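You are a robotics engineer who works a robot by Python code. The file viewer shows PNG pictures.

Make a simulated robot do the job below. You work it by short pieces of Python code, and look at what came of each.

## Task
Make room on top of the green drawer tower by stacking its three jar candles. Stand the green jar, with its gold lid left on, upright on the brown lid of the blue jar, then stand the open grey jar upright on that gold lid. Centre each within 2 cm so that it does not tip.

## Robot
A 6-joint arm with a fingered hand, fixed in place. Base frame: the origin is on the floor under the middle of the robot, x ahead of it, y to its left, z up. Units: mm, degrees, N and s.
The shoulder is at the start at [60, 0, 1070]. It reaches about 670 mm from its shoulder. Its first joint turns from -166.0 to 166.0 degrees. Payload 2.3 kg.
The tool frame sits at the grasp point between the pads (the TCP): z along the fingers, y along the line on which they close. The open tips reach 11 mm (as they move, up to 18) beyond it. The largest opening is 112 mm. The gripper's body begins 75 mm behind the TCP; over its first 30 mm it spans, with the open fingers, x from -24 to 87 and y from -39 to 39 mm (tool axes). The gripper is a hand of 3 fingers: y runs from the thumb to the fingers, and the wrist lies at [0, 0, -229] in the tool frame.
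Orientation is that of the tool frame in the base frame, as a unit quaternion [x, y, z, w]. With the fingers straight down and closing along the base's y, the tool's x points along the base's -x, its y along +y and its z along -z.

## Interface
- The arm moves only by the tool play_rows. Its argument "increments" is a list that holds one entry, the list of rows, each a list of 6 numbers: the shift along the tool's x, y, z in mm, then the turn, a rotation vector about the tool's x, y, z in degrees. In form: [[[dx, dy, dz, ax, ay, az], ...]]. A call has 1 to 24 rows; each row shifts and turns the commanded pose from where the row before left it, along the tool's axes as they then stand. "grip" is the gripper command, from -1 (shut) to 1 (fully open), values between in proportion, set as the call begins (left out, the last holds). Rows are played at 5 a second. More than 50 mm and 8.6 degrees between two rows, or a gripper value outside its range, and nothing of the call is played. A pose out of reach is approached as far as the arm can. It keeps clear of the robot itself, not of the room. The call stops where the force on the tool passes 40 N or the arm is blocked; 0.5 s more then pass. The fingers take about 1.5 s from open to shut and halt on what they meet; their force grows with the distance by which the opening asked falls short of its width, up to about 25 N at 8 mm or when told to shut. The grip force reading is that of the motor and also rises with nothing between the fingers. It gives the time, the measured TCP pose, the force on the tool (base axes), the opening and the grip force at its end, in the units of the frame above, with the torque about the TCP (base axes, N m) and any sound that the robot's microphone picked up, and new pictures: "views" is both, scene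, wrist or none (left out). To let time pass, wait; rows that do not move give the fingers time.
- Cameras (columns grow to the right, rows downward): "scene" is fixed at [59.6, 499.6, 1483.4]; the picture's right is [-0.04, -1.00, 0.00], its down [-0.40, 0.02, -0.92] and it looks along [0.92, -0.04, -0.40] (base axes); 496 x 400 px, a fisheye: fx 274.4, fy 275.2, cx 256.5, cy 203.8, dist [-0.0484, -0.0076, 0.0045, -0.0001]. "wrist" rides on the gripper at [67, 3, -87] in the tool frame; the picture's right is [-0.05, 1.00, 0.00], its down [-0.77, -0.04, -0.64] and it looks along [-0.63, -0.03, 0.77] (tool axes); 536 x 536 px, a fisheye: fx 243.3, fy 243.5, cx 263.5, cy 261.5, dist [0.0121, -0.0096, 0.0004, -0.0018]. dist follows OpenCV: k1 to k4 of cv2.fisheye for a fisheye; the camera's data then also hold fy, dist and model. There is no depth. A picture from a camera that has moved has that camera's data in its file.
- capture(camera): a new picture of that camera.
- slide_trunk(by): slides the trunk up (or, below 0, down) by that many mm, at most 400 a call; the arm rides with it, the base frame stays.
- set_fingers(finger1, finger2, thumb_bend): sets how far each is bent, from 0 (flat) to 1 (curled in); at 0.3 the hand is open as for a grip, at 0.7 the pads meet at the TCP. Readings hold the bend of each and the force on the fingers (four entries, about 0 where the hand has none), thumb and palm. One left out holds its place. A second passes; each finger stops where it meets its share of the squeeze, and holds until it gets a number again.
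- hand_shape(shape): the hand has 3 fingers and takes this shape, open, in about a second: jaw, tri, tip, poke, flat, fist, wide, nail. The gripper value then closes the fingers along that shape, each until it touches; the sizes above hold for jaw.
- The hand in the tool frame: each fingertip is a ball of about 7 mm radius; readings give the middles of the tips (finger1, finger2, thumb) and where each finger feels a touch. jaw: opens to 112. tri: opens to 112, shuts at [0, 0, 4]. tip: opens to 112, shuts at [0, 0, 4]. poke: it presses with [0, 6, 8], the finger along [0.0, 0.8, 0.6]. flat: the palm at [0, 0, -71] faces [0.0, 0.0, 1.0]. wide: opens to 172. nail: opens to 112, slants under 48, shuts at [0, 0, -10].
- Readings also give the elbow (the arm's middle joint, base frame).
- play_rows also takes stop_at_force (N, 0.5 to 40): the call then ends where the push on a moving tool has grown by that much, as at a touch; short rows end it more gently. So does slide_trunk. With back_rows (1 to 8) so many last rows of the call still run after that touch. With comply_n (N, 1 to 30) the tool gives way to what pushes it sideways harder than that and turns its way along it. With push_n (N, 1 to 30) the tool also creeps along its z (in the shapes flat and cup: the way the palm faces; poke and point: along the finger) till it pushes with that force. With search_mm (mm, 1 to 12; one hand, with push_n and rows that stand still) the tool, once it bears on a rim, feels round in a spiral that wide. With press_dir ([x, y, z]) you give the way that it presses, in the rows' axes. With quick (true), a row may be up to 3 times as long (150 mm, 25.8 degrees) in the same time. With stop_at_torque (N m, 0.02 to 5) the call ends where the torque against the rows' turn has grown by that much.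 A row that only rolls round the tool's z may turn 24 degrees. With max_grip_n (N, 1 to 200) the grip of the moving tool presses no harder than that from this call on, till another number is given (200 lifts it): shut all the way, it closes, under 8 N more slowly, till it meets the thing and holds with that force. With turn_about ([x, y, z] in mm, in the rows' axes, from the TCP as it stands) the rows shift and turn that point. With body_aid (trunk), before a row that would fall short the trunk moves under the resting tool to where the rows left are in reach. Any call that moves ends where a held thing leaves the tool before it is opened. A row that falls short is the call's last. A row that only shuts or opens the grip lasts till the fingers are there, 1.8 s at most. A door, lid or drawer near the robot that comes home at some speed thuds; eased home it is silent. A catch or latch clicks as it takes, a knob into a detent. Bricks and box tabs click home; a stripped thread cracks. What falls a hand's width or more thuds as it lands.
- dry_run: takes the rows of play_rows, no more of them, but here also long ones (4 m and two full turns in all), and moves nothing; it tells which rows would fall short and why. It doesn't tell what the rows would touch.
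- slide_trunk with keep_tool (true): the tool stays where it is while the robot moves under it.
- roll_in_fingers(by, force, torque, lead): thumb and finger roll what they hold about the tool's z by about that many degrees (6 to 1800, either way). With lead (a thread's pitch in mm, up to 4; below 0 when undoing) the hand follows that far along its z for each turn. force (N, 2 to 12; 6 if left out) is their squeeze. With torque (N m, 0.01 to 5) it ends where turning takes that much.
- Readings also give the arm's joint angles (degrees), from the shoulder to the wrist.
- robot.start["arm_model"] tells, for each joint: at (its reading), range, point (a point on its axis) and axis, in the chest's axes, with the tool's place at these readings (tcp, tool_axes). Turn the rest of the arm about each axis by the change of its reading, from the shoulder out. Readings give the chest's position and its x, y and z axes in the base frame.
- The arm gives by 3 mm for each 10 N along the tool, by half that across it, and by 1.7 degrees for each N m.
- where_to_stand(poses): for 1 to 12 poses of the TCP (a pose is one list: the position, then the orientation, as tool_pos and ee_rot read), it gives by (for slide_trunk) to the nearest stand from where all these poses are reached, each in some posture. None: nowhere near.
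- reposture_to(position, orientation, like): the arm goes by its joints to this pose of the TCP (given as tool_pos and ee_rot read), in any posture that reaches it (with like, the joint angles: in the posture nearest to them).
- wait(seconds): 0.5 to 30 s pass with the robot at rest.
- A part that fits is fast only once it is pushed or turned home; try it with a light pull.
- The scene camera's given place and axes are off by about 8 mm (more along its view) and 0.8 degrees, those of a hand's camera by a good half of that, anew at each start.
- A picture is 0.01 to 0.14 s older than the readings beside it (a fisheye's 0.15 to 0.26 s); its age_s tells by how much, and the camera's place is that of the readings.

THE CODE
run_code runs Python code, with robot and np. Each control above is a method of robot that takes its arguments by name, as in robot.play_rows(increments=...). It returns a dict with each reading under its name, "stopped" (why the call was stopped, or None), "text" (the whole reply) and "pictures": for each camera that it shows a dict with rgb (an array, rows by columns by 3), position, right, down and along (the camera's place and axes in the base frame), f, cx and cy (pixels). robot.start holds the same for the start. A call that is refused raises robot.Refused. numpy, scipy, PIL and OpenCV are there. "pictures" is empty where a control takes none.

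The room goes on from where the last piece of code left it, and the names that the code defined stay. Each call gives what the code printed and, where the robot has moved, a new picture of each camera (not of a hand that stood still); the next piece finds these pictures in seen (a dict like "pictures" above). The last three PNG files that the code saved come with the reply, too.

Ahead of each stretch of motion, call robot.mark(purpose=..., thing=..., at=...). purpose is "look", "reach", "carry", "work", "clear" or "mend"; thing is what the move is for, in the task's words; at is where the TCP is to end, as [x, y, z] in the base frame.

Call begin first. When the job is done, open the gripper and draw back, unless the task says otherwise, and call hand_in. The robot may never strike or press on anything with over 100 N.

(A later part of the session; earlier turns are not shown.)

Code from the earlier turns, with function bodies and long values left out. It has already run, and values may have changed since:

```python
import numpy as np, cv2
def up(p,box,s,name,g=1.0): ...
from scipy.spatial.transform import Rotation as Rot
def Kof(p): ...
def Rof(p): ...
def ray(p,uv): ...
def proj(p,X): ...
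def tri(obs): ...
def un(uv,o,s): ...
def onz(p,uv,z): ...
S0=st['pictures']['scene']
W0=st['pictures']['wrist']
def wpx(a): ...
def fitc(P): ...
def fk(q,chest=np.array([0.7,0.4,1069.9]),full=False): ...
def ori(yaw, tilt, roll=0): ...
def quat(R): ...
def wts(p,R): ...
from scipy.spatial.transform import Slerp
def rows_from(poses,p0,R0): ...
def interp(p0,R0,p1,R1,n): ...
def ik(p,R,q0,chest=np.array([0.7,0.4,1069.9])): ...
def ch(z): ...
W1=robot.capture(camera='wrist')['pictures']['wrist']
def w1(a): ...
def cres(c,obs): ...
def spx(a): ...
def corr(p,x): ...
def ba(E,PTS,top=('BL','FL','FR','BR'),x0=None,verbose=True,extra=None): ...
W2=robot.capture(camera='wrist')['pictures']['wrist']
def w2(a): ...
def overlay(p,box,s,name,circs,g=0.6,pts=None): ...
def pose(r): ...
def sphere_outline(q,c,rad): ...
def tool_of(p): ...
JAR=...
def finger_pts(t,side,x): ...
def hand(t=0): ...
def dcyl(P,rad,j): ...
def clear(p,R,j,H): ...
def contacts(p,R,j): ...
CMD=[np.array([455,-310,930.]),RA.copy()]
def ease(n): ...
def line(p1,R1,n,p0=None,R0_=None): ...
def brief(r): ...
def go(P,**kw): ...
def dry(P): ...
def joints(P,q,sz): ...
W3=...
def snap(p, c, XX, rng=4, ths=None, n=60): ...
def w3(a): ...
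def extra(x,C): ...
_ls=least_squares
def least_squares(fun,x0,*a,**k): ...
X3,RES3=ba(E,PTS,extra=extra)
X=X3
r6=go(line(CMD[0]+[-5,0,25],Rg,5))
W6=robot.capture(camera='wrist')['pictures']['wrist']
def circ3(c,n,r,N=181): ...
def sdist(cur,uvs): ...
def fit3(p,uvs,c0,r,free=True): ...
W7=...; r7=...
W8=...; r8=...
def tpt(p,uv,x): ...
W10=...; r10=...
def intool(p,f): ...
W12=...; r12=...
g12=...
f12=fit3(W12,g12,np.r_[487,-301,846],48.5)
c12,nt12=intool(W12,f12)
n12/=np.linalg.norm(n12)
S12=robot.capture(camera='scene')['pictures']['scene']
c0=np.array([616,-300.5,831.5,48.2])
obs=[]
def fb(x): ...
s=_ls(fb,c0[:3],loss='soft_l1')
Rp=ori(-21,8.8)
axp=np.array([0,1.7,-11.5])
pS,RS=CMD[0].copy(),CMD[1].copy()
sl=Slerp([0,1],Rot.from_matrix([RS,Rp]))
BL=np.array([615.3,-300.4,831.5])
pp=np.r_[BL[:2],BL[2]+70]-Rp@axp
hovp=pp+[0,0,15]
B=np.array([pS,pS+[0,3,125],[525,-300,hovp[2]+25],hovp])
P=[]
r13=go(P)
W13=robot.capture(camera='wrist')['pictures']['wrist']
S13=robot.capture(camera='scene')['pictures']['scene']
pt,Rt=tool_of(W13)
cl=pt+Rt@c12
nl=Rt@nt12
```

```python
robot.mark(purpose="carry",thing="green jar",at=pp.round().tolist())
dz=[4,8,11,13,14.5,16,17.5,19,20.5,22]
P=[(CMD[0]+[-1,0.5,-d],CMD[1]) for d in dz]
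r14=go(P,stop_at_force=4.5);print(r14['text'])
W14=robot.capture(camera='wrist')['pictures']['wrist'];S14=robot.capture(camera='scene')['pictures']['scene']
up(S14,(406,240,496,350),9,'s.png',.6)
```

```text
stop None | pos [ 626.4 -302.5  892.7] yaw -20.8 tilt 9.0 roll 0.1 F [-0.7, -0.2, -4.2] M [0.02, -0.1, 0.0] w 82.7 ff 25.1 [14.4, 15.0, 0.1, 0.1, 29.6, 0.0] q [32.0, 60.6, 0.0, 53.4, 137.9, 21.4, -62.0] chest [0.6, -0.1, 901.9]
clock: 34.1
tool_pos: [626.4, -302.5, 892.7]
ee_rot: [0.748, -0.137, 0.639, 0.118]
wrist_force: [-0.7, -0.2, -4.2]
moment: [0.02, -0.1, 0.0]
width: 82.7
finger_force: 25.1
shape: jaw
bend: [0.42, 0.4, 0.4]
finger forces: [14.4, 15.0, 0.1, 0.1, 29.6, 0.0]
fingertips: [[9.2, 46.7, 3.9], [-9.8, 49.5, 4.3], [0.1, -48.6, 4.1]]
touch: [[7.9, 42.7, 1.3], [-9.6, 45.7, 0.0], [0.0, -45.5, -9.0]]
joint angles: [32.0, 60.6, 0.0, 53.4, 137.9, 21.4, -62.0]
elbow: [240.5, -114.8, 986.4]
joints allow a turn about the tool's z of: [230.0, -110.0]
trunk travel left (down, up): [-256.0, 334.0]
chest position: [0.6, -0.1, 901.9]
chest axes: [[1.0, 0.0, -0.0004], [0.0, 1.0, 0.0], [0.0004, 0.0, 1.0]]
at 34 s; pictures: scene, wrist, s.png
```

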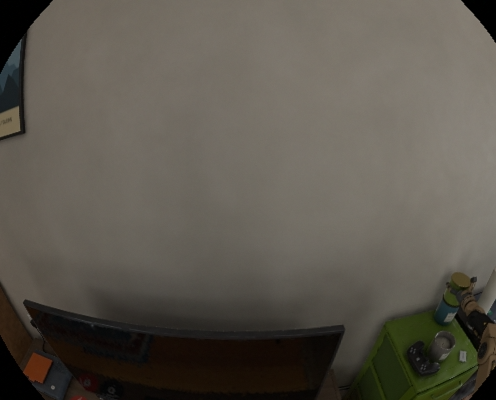

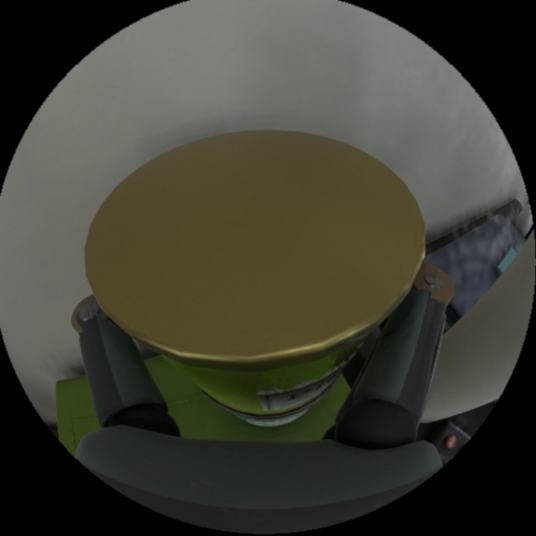

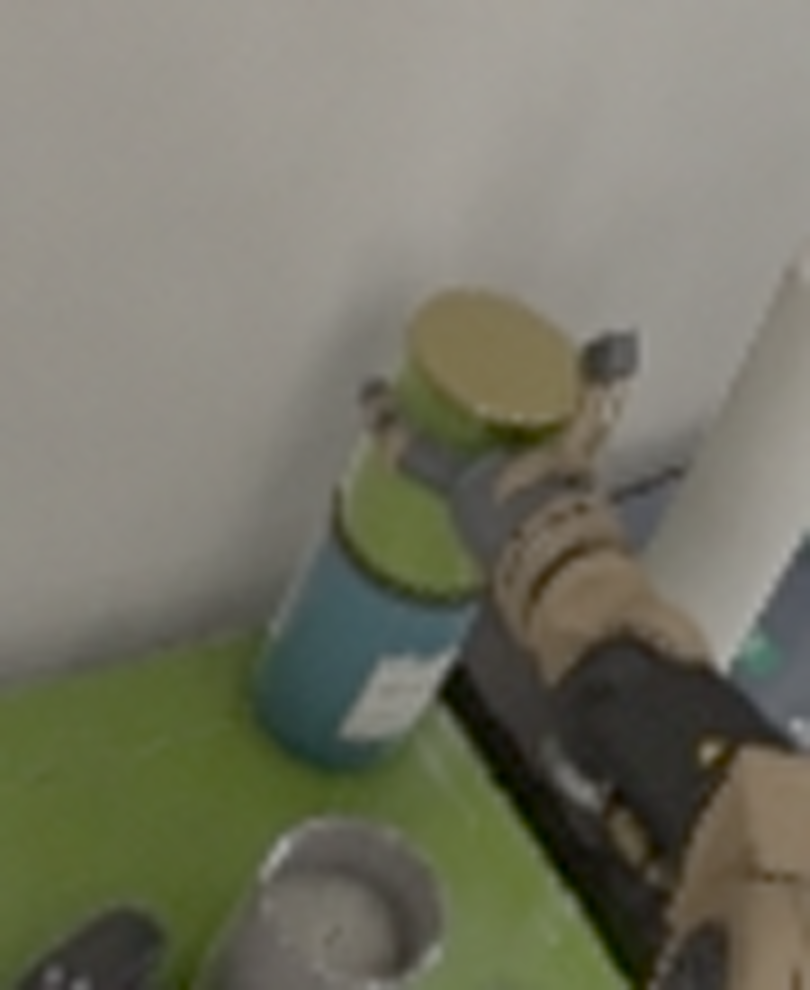

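```python
robot.mark(purpose="carry",thing="green jar",at=(CMD[0]-[0,0,4]).round().tolist())
P=[(CMD[0]+[0,0,-1.3*k],CMD[1]) for k in range(1,8)]
r15=go(P,stop_at_force=4.5);print(r15['text'])
W15=robot.capture(camera='wrist')['pictures']['wrist'];S15=robot.capture(camera='scene')['pictures']['scene']
up(S15,(406,240,496,350),9,'s.png',.6);up(W15,(170,340,360,450),6,'w.png',.6)
```

```text
stop stopped in row 4: the force on the tool changed by as much as was asked; the commanded pose now lies on the row's line, as far along as the tool got | pos [ 626.  -302.5  892. ] yaw -20.9 tilt 9.0 roll 0.0 F [-0.9, 0.3, -2.3] M [0.08, -0.04, 0.01] w 82.6 ff 25.1 [14.5, 14.9, 0.0, 0.0, 29.5, 0.0] q [32.0, 60.4, 0.0, 54.0, 138.3, 21.7, -62.4] chest [0.3, 0.1, 901.8]
clock: 35.3
tool_pos: [626.0, -302.5, 892.0]
ee_rot: [0.748, -0.138, 0.639, 0.118]
wrist_force: [-0.9, 0.3, -2.3]
moment: [0.08, -0.04, 0.01]
width: 82.6
finger_force: 25.1
shape: jaw
bend: [0.42, 0.4, 0.4]
finger forces: [14.5, 14.9, 0.0, 0.0, 29.5, 0.0]
fingertips: [[9.2, 46.7, 3.9], [-9.8, 49.5, 4.3], [0.1, -48.6, 4.1]]
touch: [[9.3, 42.7, 1.8], [-10.5, 46.5, -0.8], [-0.5, -45.7, -8.7]]
joint angles: [32.0, 60.4, 0.0, 54.0, 138.3, 21.7, -62.4]
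elbow: [243.0, -114.5, 986.4]
joints allow a turn about the tool's z of: [230.0, -110.0]
trunk travel left (down, up): [-256.0, 334.0]
chest position: [0.3, 0.1, 901.8]
chest axes: [[1.0, 0.0, -0.0001], [0.0, 1.0, -0.0002], [0.0001, 0.0002, 1.0]]
stopped in row 4: the force on the tool changed by as much as was asked; the commanded pose now lies on the row's line, as far along as the tool got
at 35 s; pictures: scene, wrist, s.png, w.png
```

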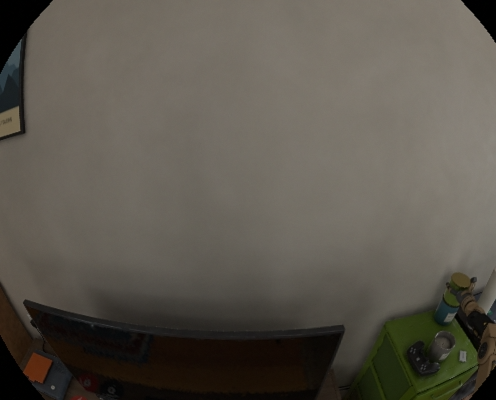

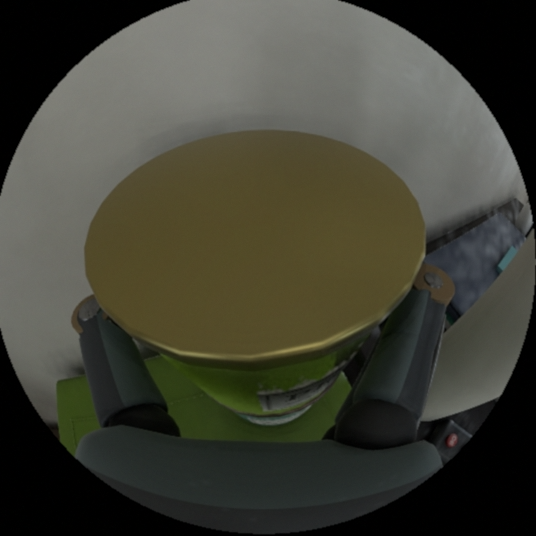

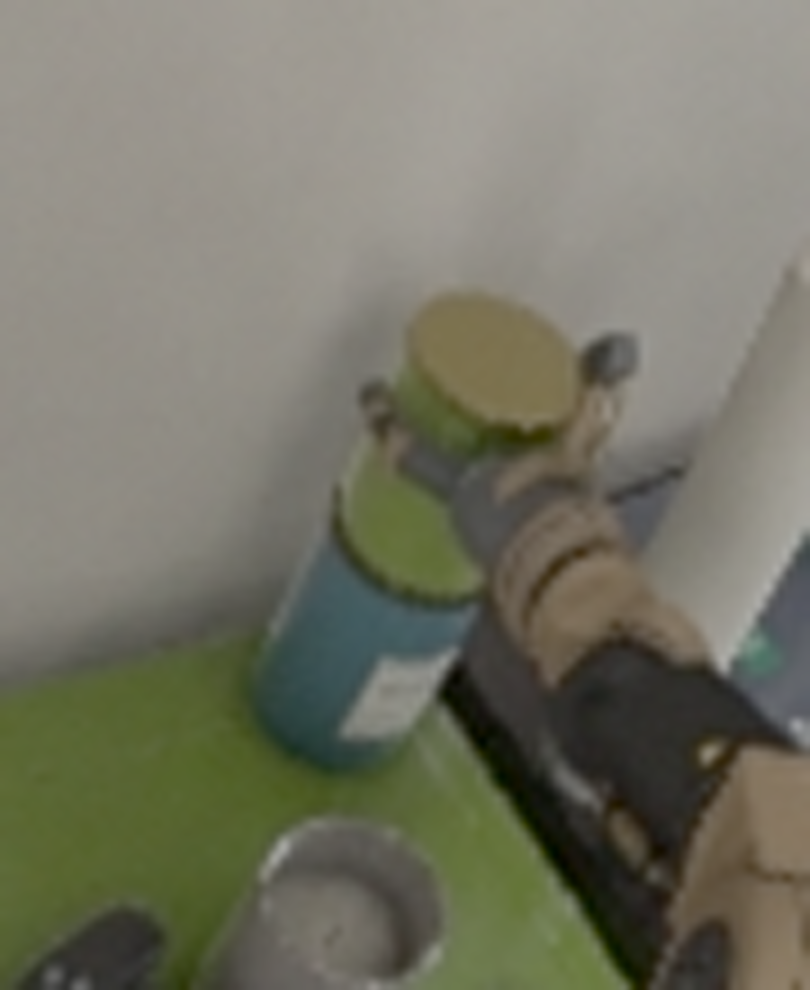

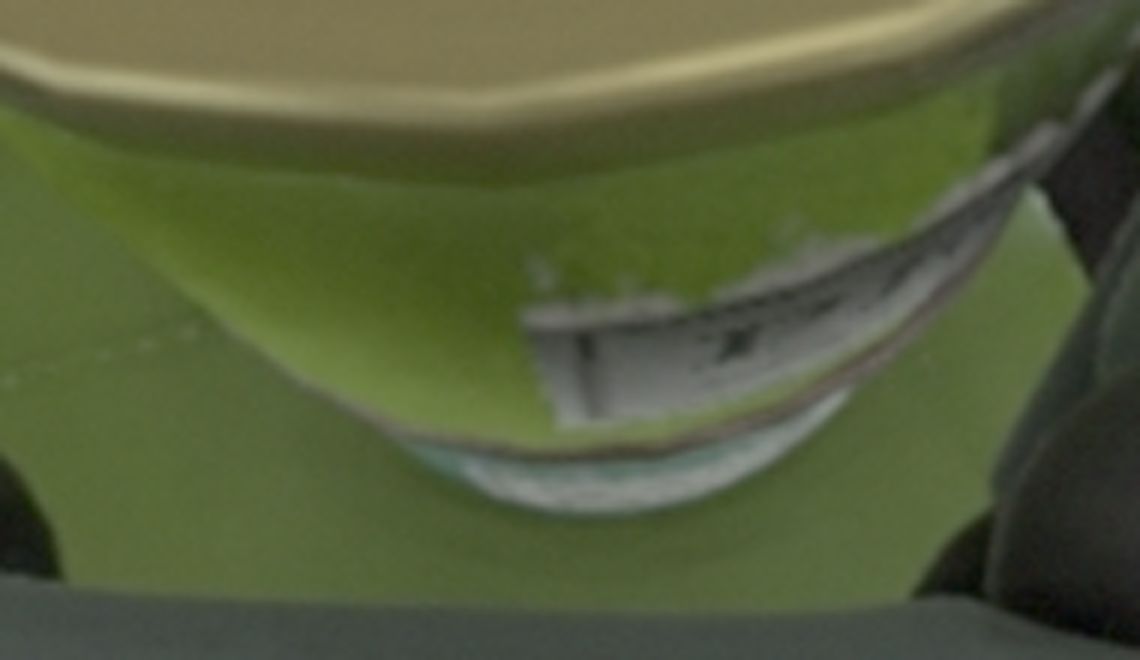

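```python
A0=corr(W0,X);A1=corr(W1,X);A2=corr(W2,X);A3=corr(W3,X);AS=corr(S0,X)
print('home',tri([(A0,wpx((852,513))),(A3,w3((58,867))),(A2,w2((55,430)))]))
print('stick',tri([(A0,wpx((797,572))),(A3,w3((63,787)))]),tri([(A0,wpx((780,482))),(A2,w2((68,468)))]))
print('outline',[tuple(onz(A0,wpx(a),745).round()[:2]) for a in [(645,370),(670,335),(680,410),(750,430),(762,580),(700,630),(730,672),(880,620),(890,450),(850,350)]])
cl=tool_of(W15);print('gold lid',cl[0]+cl[1]@c12,cl[0]-CMD[0])
Ry=ori(0,12);gy=JAR['grey'];print(gy)
py=np.r_[gy[:2],gy[2]-22]+Ry[:,2]*9;prey=py-ori(0,42)[:,2]*58;print(py,prey)
pS,RS=CMD[0].copy(),CMD[1].copy();h=np.r_[RS[:2,2]/np.linalg.norm(RS[:2,2]),0]
sl=Slerp([0,1],Rot.from_matrix([RS,Ry]))
B=np.array([pS,pS-h*165+[0,0,5],prey+[10,-15,75],prey]);PR=[]
for t in ease(18):
    PR.append(((1-t)**3*B[0]+3*t*(1-t)**2*B[1]+3*t*t*(1-t)*B[2]+t**3*B[3],sl(max(0,(t-.15)/.85)).as_matrix()))
stack=np.array([614.5,-299.5,928,46.7]);Hs=hand(-.2)
print([(round(min(clear(p,R,stack,Hs).values())),round(min(clear(p,R,gy,Hs).values()))) for p,R in [tuple(CMD)]+PR])
q=joints(PR+[(py,Ry)],np.array(r15['joint angles']),901);dry(PR+[(py,Ry)])
```

```text
home (array([441.27759901, -54.16377227, 758.53599365]), [np.float64(0.6590605388390982), np.float64(0.7859103130440839), np.float64(0.19225014603938173)])
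stick (array([463.19054482, -76.85522149, 765.86817456]), [np.float64(0.581942102333438), np.float64(0.5819421023334853)]) (array([424.71801376, -81.96326583, 765.26363376]), [np.float64(1.5600787906597577), np.float64(1.5600787906597104)])
outline [(np.float64(381.0), np.float64(-132.0)), (np.float64(368.0), np.float64(-122.0)), (np.float64(399.0), np.float64(-120.0)), (np.float64(409.0), np.float64(-93.0)), (np.float64(477.0), np.float64(-92.0)), (np.float64(500.0), np.float64(-120.0)), (np.float64(523.0), np.float64(-108.0)), (np.float64(499.0), np.float64(-42.0)), (np.float64(419.0), np.float64(-38.0)), (np.float64(377.0), np.float64(-54.0))]
gold lid [ 614.8528701  -298.96208185  927.89358819] [0.32734307 0.80050514 0.12810813]
[ 453.92545582 -171.82682469  796.11569447   46.69329287]
[ 462.72878423 -171.82682469  772.24448925] [ 419.62638435 -171.82682469  811.05406442]
[(1, 83), (8, 81), (17, 79), (27, 78), (38, 77), (51, 78), (66, 80), (81, 82), (95, 79), (107, 75), (118, 73), (127, 66), (134, 58), (139, 50), (143, 44), (145, 38), (146, 35), (147, 32), (147, 30)]
[ 615. -298.  892.] [ 32.  56.   0.  63. 143.  26. -70.] 0.0
[ 599. -292.  893.] [ 33.  51.   0.  73. 146.  32. -76.] 0.0
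[ 580. -284.  893.] [ 33.  46.   0.  83. 147.  37. -81.] 0.0
[ 560. -275.  893.] [ 34.  41.   0.  92. 146.  42. -85.] 0.0
[ 540. -264.  892.] [ 36.  37.   0. 101. 142.  48. -86.] 0.0
[ 520. -254.  891.] [ 37.  33.   0. 108. 138.  53. -87.] 0.0
[ 501. -242.  889.] [ 39.  30.   0. 115. 134.  57. -88.] 0.0
[ 484. -231.  886.] [ 41.  28.   0. 121. 130.  61. -89.] 0.0
[ 469. -221.  882.] [ 43.  26.   0. 125. 125.  65. -91.] 0.0
[ 456. -211.  876.] [ 44.  25.   0. 129. 121.  69. -93.] 0.0
[ 446. -202.  869.] [ 46.  25.   0. 132. 118.  73. -95.] 0.0
[ 438. -194.  861.] [ 47.  26.   0. 134. 114.  76. -98.] 0.0
[ 432. -187.  852.] [  48.   27.    0.  136.  111.   79. -100.] 0.0
[ 427. -182.  842.] [  49.   29.    0.  137.  108.   82. -103.] 0.0
[ 424. -178.  833.] [  50.   32.    0.  137.  106.   84. -105.] 0.0
[ 422. -175.  824.] [  51.   34.    0.  137.  104.   86. -107.] 0.0
[ 420. -173.  817.] [  52.   36.    0.  136.  102.   87. -109.] 0.0
[ 420. -172.  811.] [  52.   37.    0.  136.  101.   88. -110.] 0.0
[ 463. -172.  772.] [  44.   50.    0.  124.  109.   87. -111.] 0.0
every row is in reach
fingertips at the last pose, as now bent (base frame): [[470.0, -218.0, 780.0], [466.0, -220.0, 760.0], [468.0, -122.0, 770.0]]
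at 35 s; pictures: scene, wrist
```

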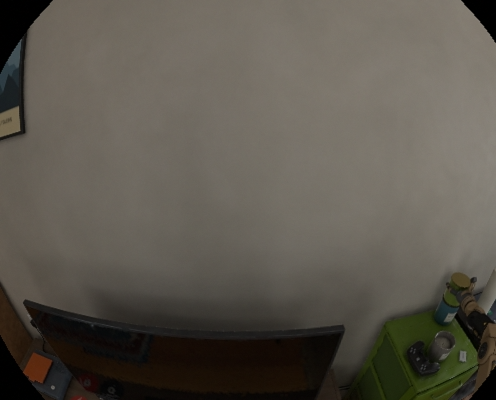

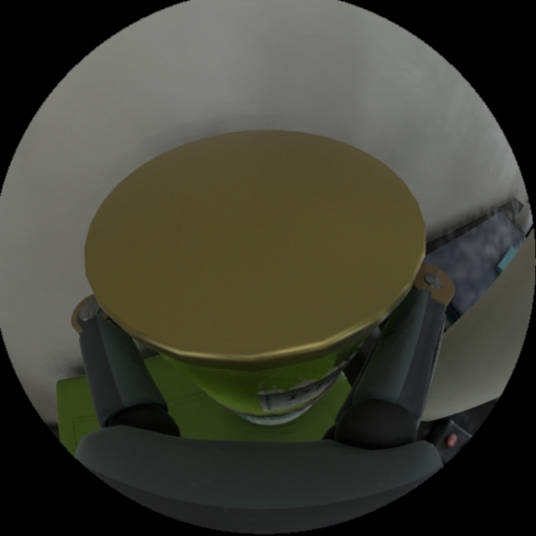

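```python
robot.mark(purpose="clear",thing="green jar",at=PR[4][0].round().tolist())
r=robot.set_fingers(finger1=0.2,finger2=0.2,thumb_bend=0.2);brief(r);print(r['fingertips'])
if r['width']>110 and max(r['finger forces'])<1:
    robot.mark(purpose="reach",thing="grey jar",at=py.round().tolist())
    r16=go(PR);print(r16['fingertips'])
    W16=robot.capture(camera='wrist')['pictures']['wrist'];S16=robot.capture(camera='scene')['pictures']['scene']
    overlay(W16,(60,30,480,450),2.5,'o1.png',[RES3['grey'],[615.5,-299.5,928,48.5],[616,-300,831,48.3]])
    overlay(S16,(406,240,496,350),9,'s.png',[[615.5,-299.5,928,48.5],[616,-300,831,48.3]])
```

```text
stop None | pos [ 626.6 -302.8  891.9] yaw -21.1 tilt 8.9 roll 0.2 F [1.1, -1.5, -1.1] M [0.03, 0.02, 0.03] w 117.1 ff 0.7 [0.1, 0.1, 0.0, 0.0, 0.0, 0.0] q [32.0, 60.8, 0.0, 53.2, 138.0, 21.3, -62.0] chest [1.2, -0.0, 900.8]
[[10.7, 69.2, 0.9], [-9.7, 68.3, 1.1], [0.7, -62.9, 1.6]]
stop None | pos [ 421.  -170.8  809.9] yaw 0.0 tilt 11.3 roll 0.0 F [0.1, -0.9, -0.8] M [0.03, -0.02, 0.02] w 128.9 ff 0.1 [0.0, 0.1, 0.0, 0.0, 0.0, 0.0] q [51.5, 38.4, 0.0, 135.3, 101.1, 88.9, -110.9] chest [0.7, 0.1, 900.8]
[[9.9, 71.9, -0.4], [-9.8, 71.1, 1.0], [-0.3, -71.8, -1.3]]
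at 41 s; pictures: scene, wrist, o1.png, s.png
```

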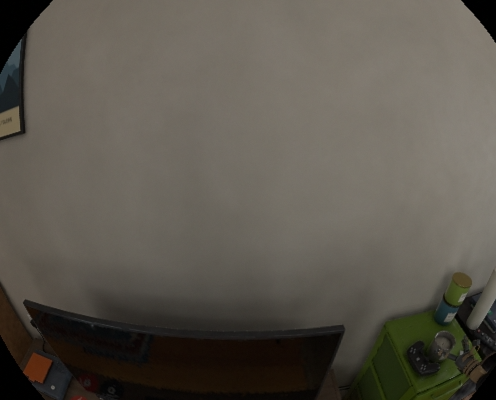

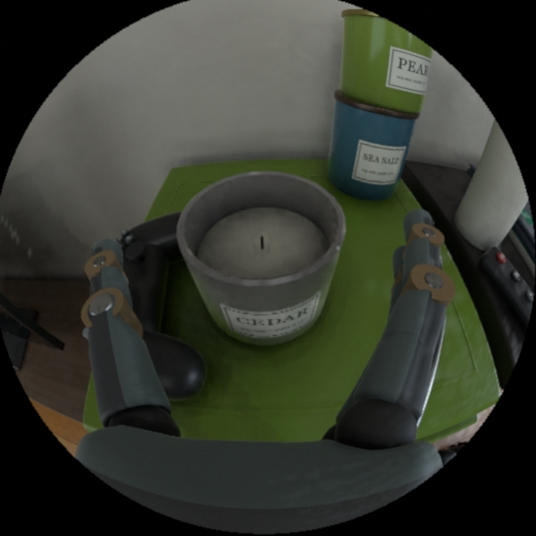

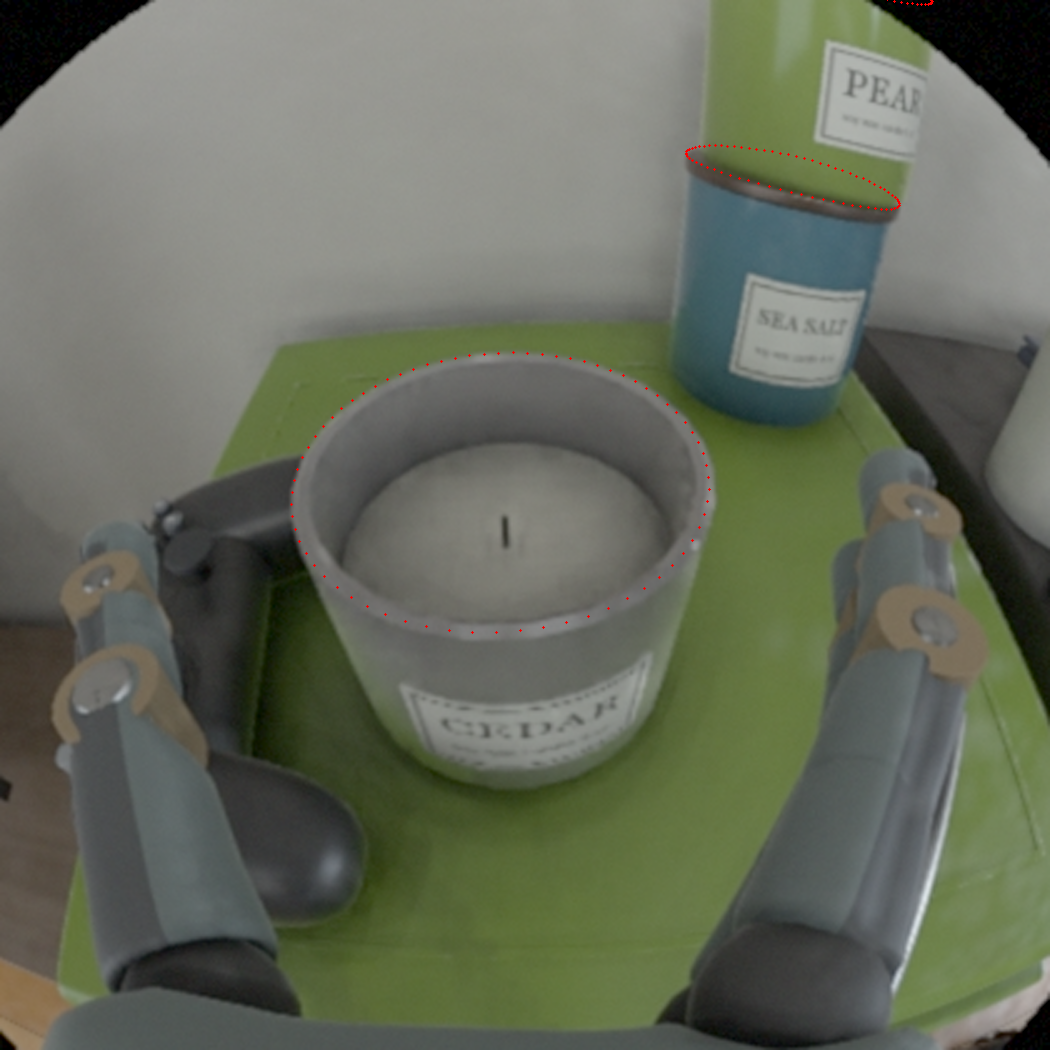

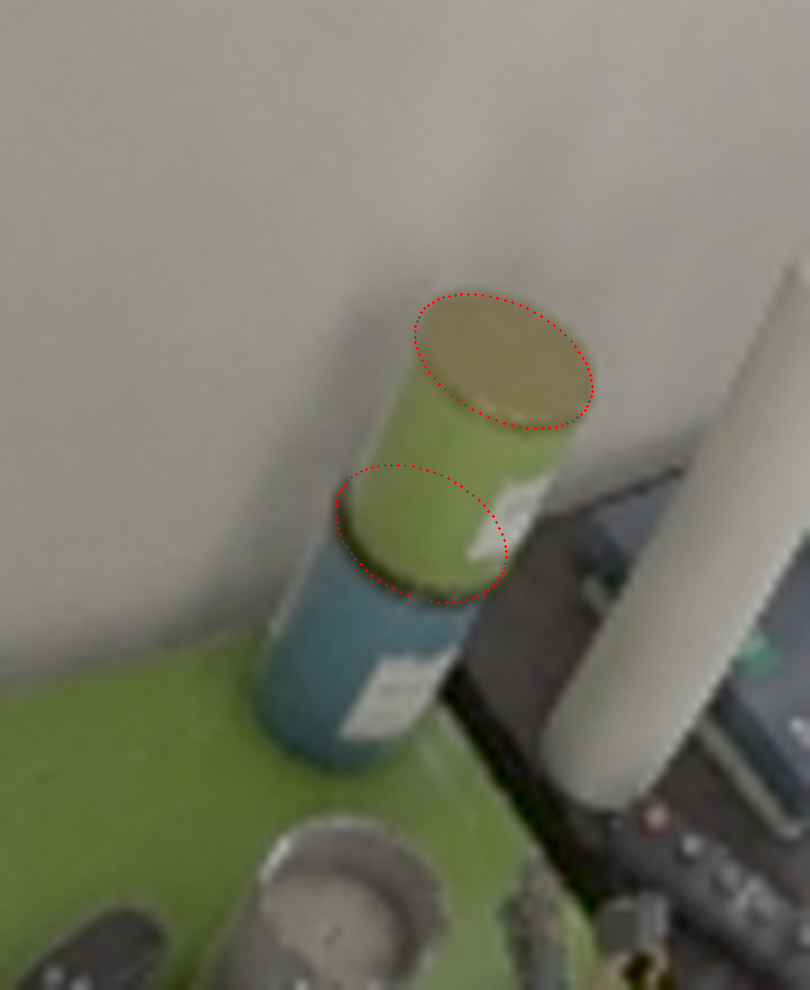

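```python
ry=[un(a,(60,30),2.5) for a in [(291,505),(305,452),(350,403),(420,368),(510,351),(600,364),(670,403),(706,455),(715,505),(695,555),(645,598),(570,628),(490,636),(410,622),(345,590),(305,548)]]
fy=fit3(W16,ry,RES3['grey'],46.7,False);off16=tool_of(W16)[0]-CMD[0];print(off16,np.degrees(Rot.from_matrix(CMD[1].T@tool_of(W16)[1]).as_rotvec()))
up(W16,(320,0,460,140),7,'w.png',.6)
sg=snap(S16,np.array([616,-301,928,48.5]),X,1.5,n=30);print(sdist(proj(corr(S16,X),circ3([615.5,-299.5,928],[0,0,1],48.5)),sg).round(1))
A=S16['rgb'].astype(float);B_=S15['rgb'].astype(float)
up(np.hstack([S15['rgb'][262:312,440:485],S16['rgb'][262:312,440:485]]),(0,0,90,50),14,'s.png',.6)
```

```text
c [ 455.4 -172.6  797. ] lean x,y deg [ 0. -0.] rms 0.69
[ 1.56303821  1.19529376 -2.36759647] [-0.04713932  0.4949675  -0.13734661]
[-0.1 -0.   0.3  0.6  0.2 -0.3 -0.5  1.2  1.  -0.5  1.   0.5  0.4  0.4
 -0.4 -0.9 -0.7 -0.3 -0.1 -0.2 -0.4 -0.7 -0.7 -0.7 -0.7 -0.7 -0.7 -0.4
 -0.6 -0.9]
at 41 s; pictures: w.png, s.png
```

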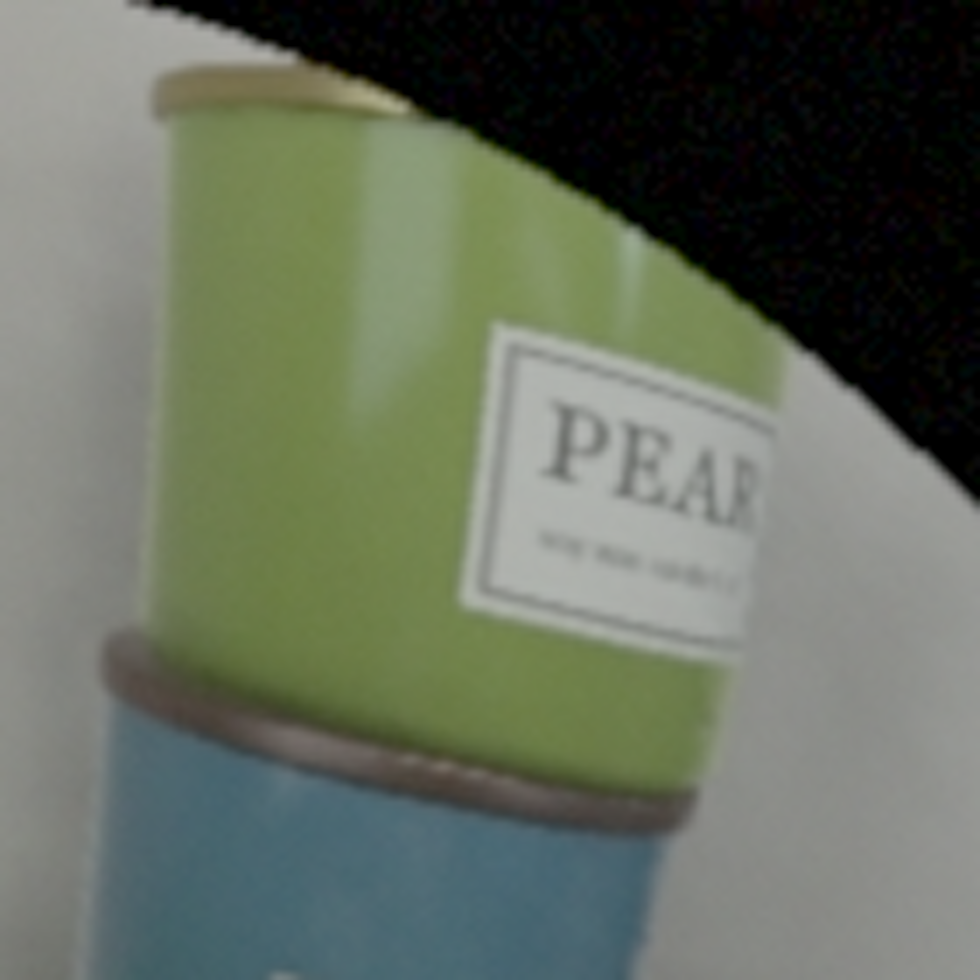

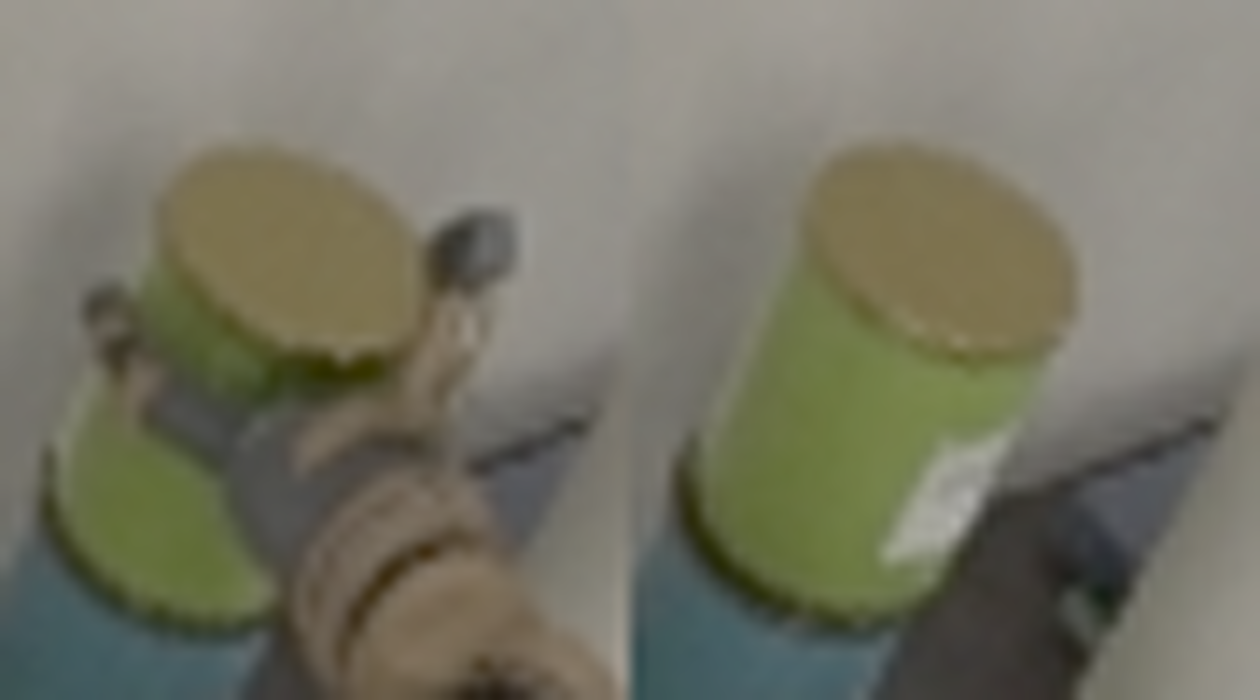

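```python
gy=np.r_[fy[:3]-off16,46.7];py=np.r_[gy[:2],gy[2]-23]+Ry[:,2]*9;print(py)
pS=CMD[0].copy()
P=[(pS+(py-pS)*np.array([t,t,t**1.2]),Ry) for t in ease(7)]
robot.mark(purpose="reach",thing="grey jar",at=py.round().tolist())
r17=go(P,stop_at_force=3.5)
W17=robot.capture(camera='wrist')['pictures']['wrist']
overlay(W17,(30,30,510,460),2,'o1.png',[np.r_[fy[:3],46.7]])
pt,Rt=tool_of(W17);print(intool(W17,fy),pt-CMD[0])
```

```text
[ 462.63880797 -173.76431599  774.5003295 ]
stop None | pos [ 463.4 -173.7  774.4] yaw 0.0 tilt 11.4 roll 0.0 F [-0.2, 0.5, 0.4] M [0.01, 0.02, 0.01] w 128.7 ff 0.1 [0.0, 0.1, 0.0, 0.0, 0.0, 0.1] q [44.0, 50.0, 0.0, 122.9, 109.2, 87.3, -110.2] chest [0.9, 0.1, 900.8]
axis crosses finger plane at [  0.   -0.6 -11. ] top above 22.2 axis in tool [ 0.98   0.002 -0.2  ]
(array([ 21.72738762,  -0.5110951 , -15.39403146]), array([ 0.97976024,  0.00192759, -0.2001653 ])) [ 3.49222654  0.62765394 -1.86456034]
at 44 s; pictures: scene, wrist, o1.png
```

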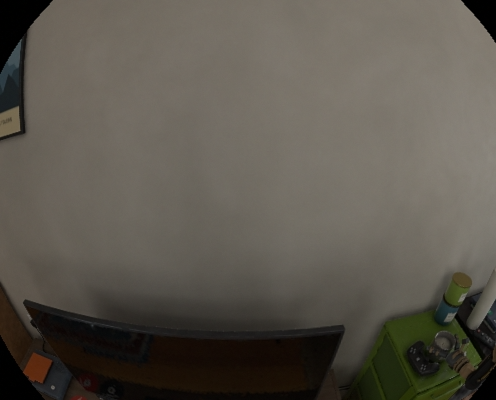

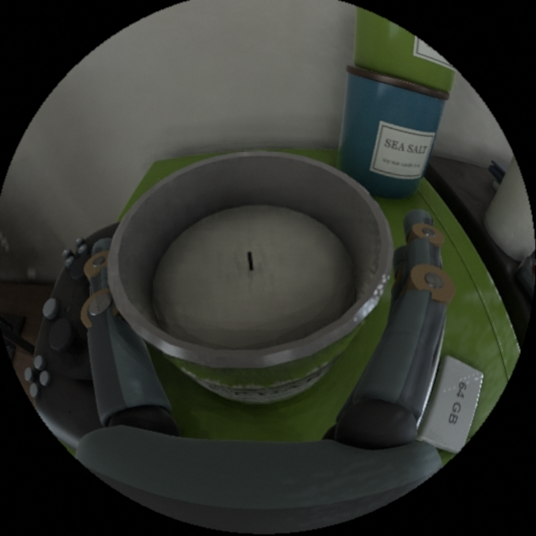

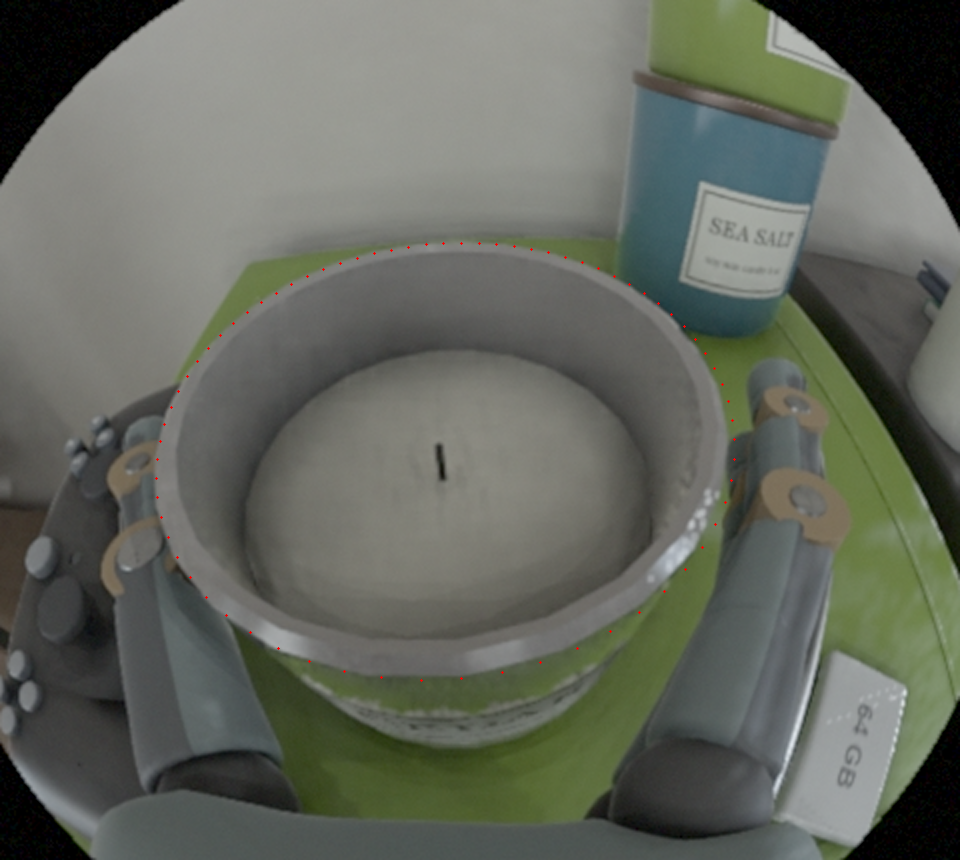

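```python
robot.mark(purpose="reach",thing="grey jar",at=CMD[0].round().tolist())
r18=go([tuple(CMD)],grip=-1);print(r18['fingertips'],r18.get('touch'))
W18=robot.capture(camera='wrist')['pictures']['wrist']
if r18['width']>76 and r18['finger forces'][4]>8:
    robot.mark(purpose="carry",thing="grey jar",at=[623,-306,982])
    r19=robot.slide_trunk(by=100);brief(r19);print(r19['fingertips'],r19.get('touch'));CMD[0]=CMD[0]+[0,0,100]
    W19=robot.capture(camera='wrist')['pictures']['wrist']
    a=np.hstack([W18['rgb'][60:440,70:450],W19['rgb'][60:440,70:450]]);up(a,(0,0,760,380),2,'w.png',.6)
```

```text
stop None | pos [ 464.3 -174.2  772.2] yaw -0.1 tilt 11.4 roll -0.1 F [0.9, -0.9, 1.1] M [0.03, 0.06, -0.03] w 85.1 ff 13.3 [1.9, 0.7, 0.0, 0.0, 2.0, 0.1] q [44.1, 50.1, 0.0, 122.7, 109.2, 87.3, -110.2] chest [1.0, 0.1, 900.8]
[[9.9, 45.8, 3.3], [-9.9, 47.8, 3.5], [-0.2, -57.7, 3.2]] [[9.6, 44.7, -5.1], [-9.8, 44.5, 0.6], [-0.4, -49.3, -15.3]]
at 45 s; pictures: scene, wrist
```

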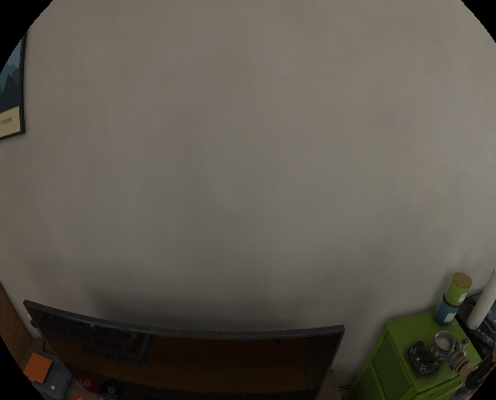

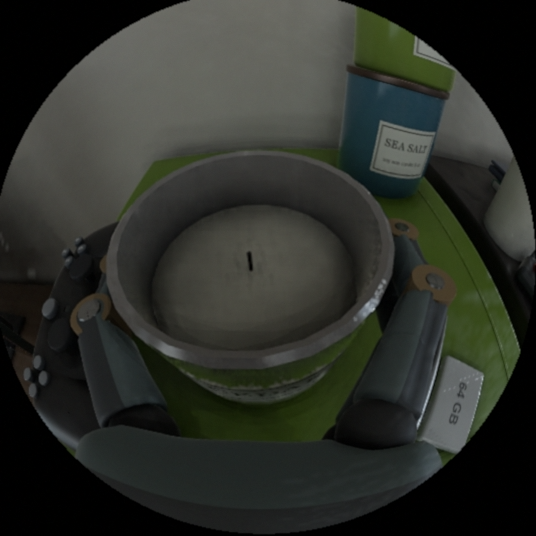

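```python
r18=robot.wait(seconds=0.8);brief(r18);print(r18['fingertips'],r18.get('touch'))
W18=robot.capture(camera='wrist')['pictures']['wrist']
if r18['width']>74 and r18['finger forces'][4]>12:
    robot.mark(purpose="carry",thing="grey jar",at=[623,-306,982])
    r19=robot.slide_trunk(by=100);brief(r19);print(r19['fingertips'],r19.get('touch'));CMD[0]=CMD[0]+[0,0,100]
    W19=robot.capture(camera='wrist')['pictures']['wrist']
    a=np.hstack([W18['rgb'][60:440,70:450],W19['rgb'][60:440,70:450]]);up(a,(0,0,760,380),2,'w.png',.6)
```

```text
stop None | pos [ 463.9 -173.8  772.2] yaw 0.1 tilt 11.4 roll 0.1 F [0.0, -0.1, -0.2] M [-0.03, -0.03, -0.04] w 82.1 ff 25.4 [15.5, 15.1, 0.0, 0.1, 32.3, 0.0] q [44.1, 50.1, 0.0, 122.8, 109.2, 87.3, -110.4] chest [0.9, 0.3, 900.8]
[[9.6, 47.0, 4.5], [-9.8, 47.6, 3.8], [-0.4, -49.9, 3.3]] [[9.4, 46.0, -5.3], [-10.0, 45.1, -0.7], [-0.4, -46.8, -16.1]]
stop None | pos [ 464.7 -175.   873.9] yaw 0.1 tilt 11.8 roll -0.1 F [-0.3, -0.2, -3.3] M [0.01, -0.03, 0.01] w 82.2 ff 25.4 [15.6, 15.3, 0.0, 0.0, 31.4, 0.0] q [44.2, 49.8, 0.0, 122.7, 109.2, 86.7, -109.8] chest [0.0, 0.6, 1001.1]
[[9.6, 47.0, 4.5], [-9.8, 47.6, 3.8], [-0.4, -49.9, 3.3]] [[9.0, 46.8, -4.9], [-9.9, 45.9, -0.8], [0.1, -46.8, -15.9]]
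at 48 s; pictures: scene, wrist, w.png
```

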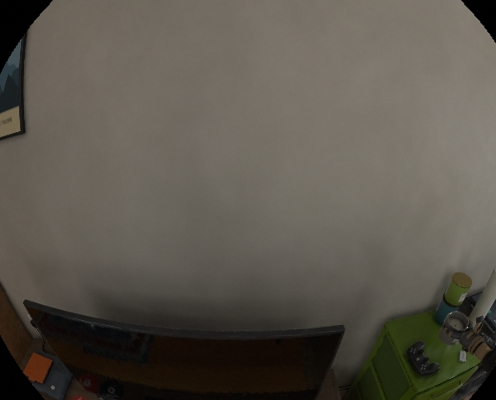

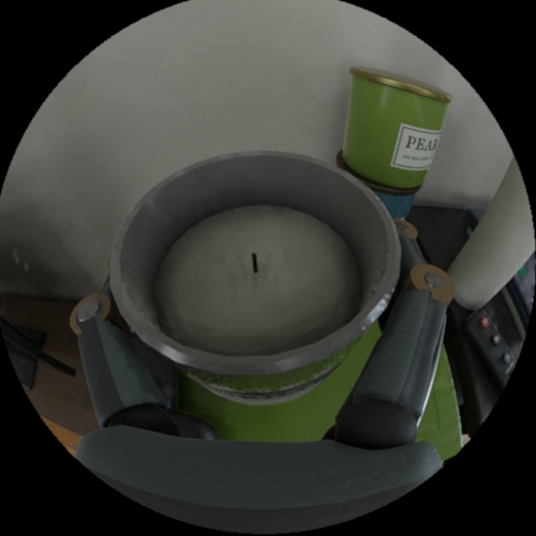

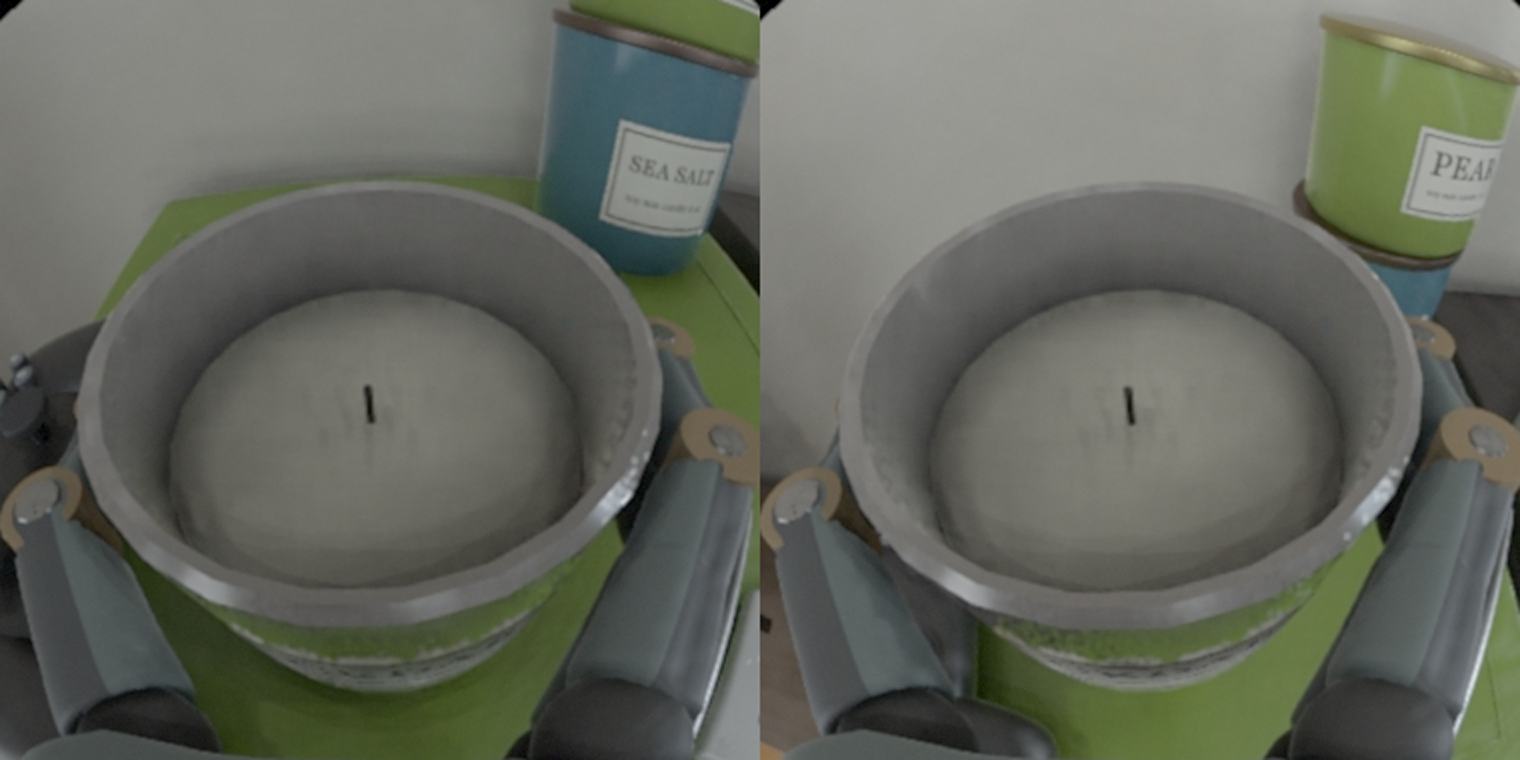

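```python
y19=[un((a[0]-760,a[1]),(70,60),2) for a in [(838,420),(855,345),(915,265),(1020,205),(1140,181),(1260,200),(1355,255),(1410,330),(1423,400),(1405,480),(1340,555),(1240,608),(1130,628),(1010,615),(910,565),(855,490)]]
f19=fit3(W19,y19,np.r_[455,-174,897],46.7);c19,nt19=intool(W19,f19);print(tool_of(W19)[0]-CMD[0])
f19b=fit3(W19,y19,np.r_[455,-174,897],46.7,False);c19b,nt19b=intool(W19,f19b)
up(W19,(325,55,465,215),7,'w.png',.6)
overlay(W19,(325,55,465,215),7,'o1.png',[[613,-304,928,48.5],[616,-300,831,48.3]])
```

```text
c [ 453.5 -175.8  897.7] lean x,y deg [ 0.1 -0.3] rms 0.63
axis crosses finger plane at [  0.    0.6 -12. ] top above 22.2 axis in tool [ 0.979  0.007 -0.204]
[ 2.55722824 -1.36276941 -1.43843206]
c [ 453.5 -175.7  897.7] lean x,y deg [ 0. -0.] rms 0.67
axis crosses finger plane at [  0.    0.6 -12. ] top above 22.2 axis in tool [ 0.979  0.002 -0.205]
at 48 s; pictures: w.png, o1.png
```

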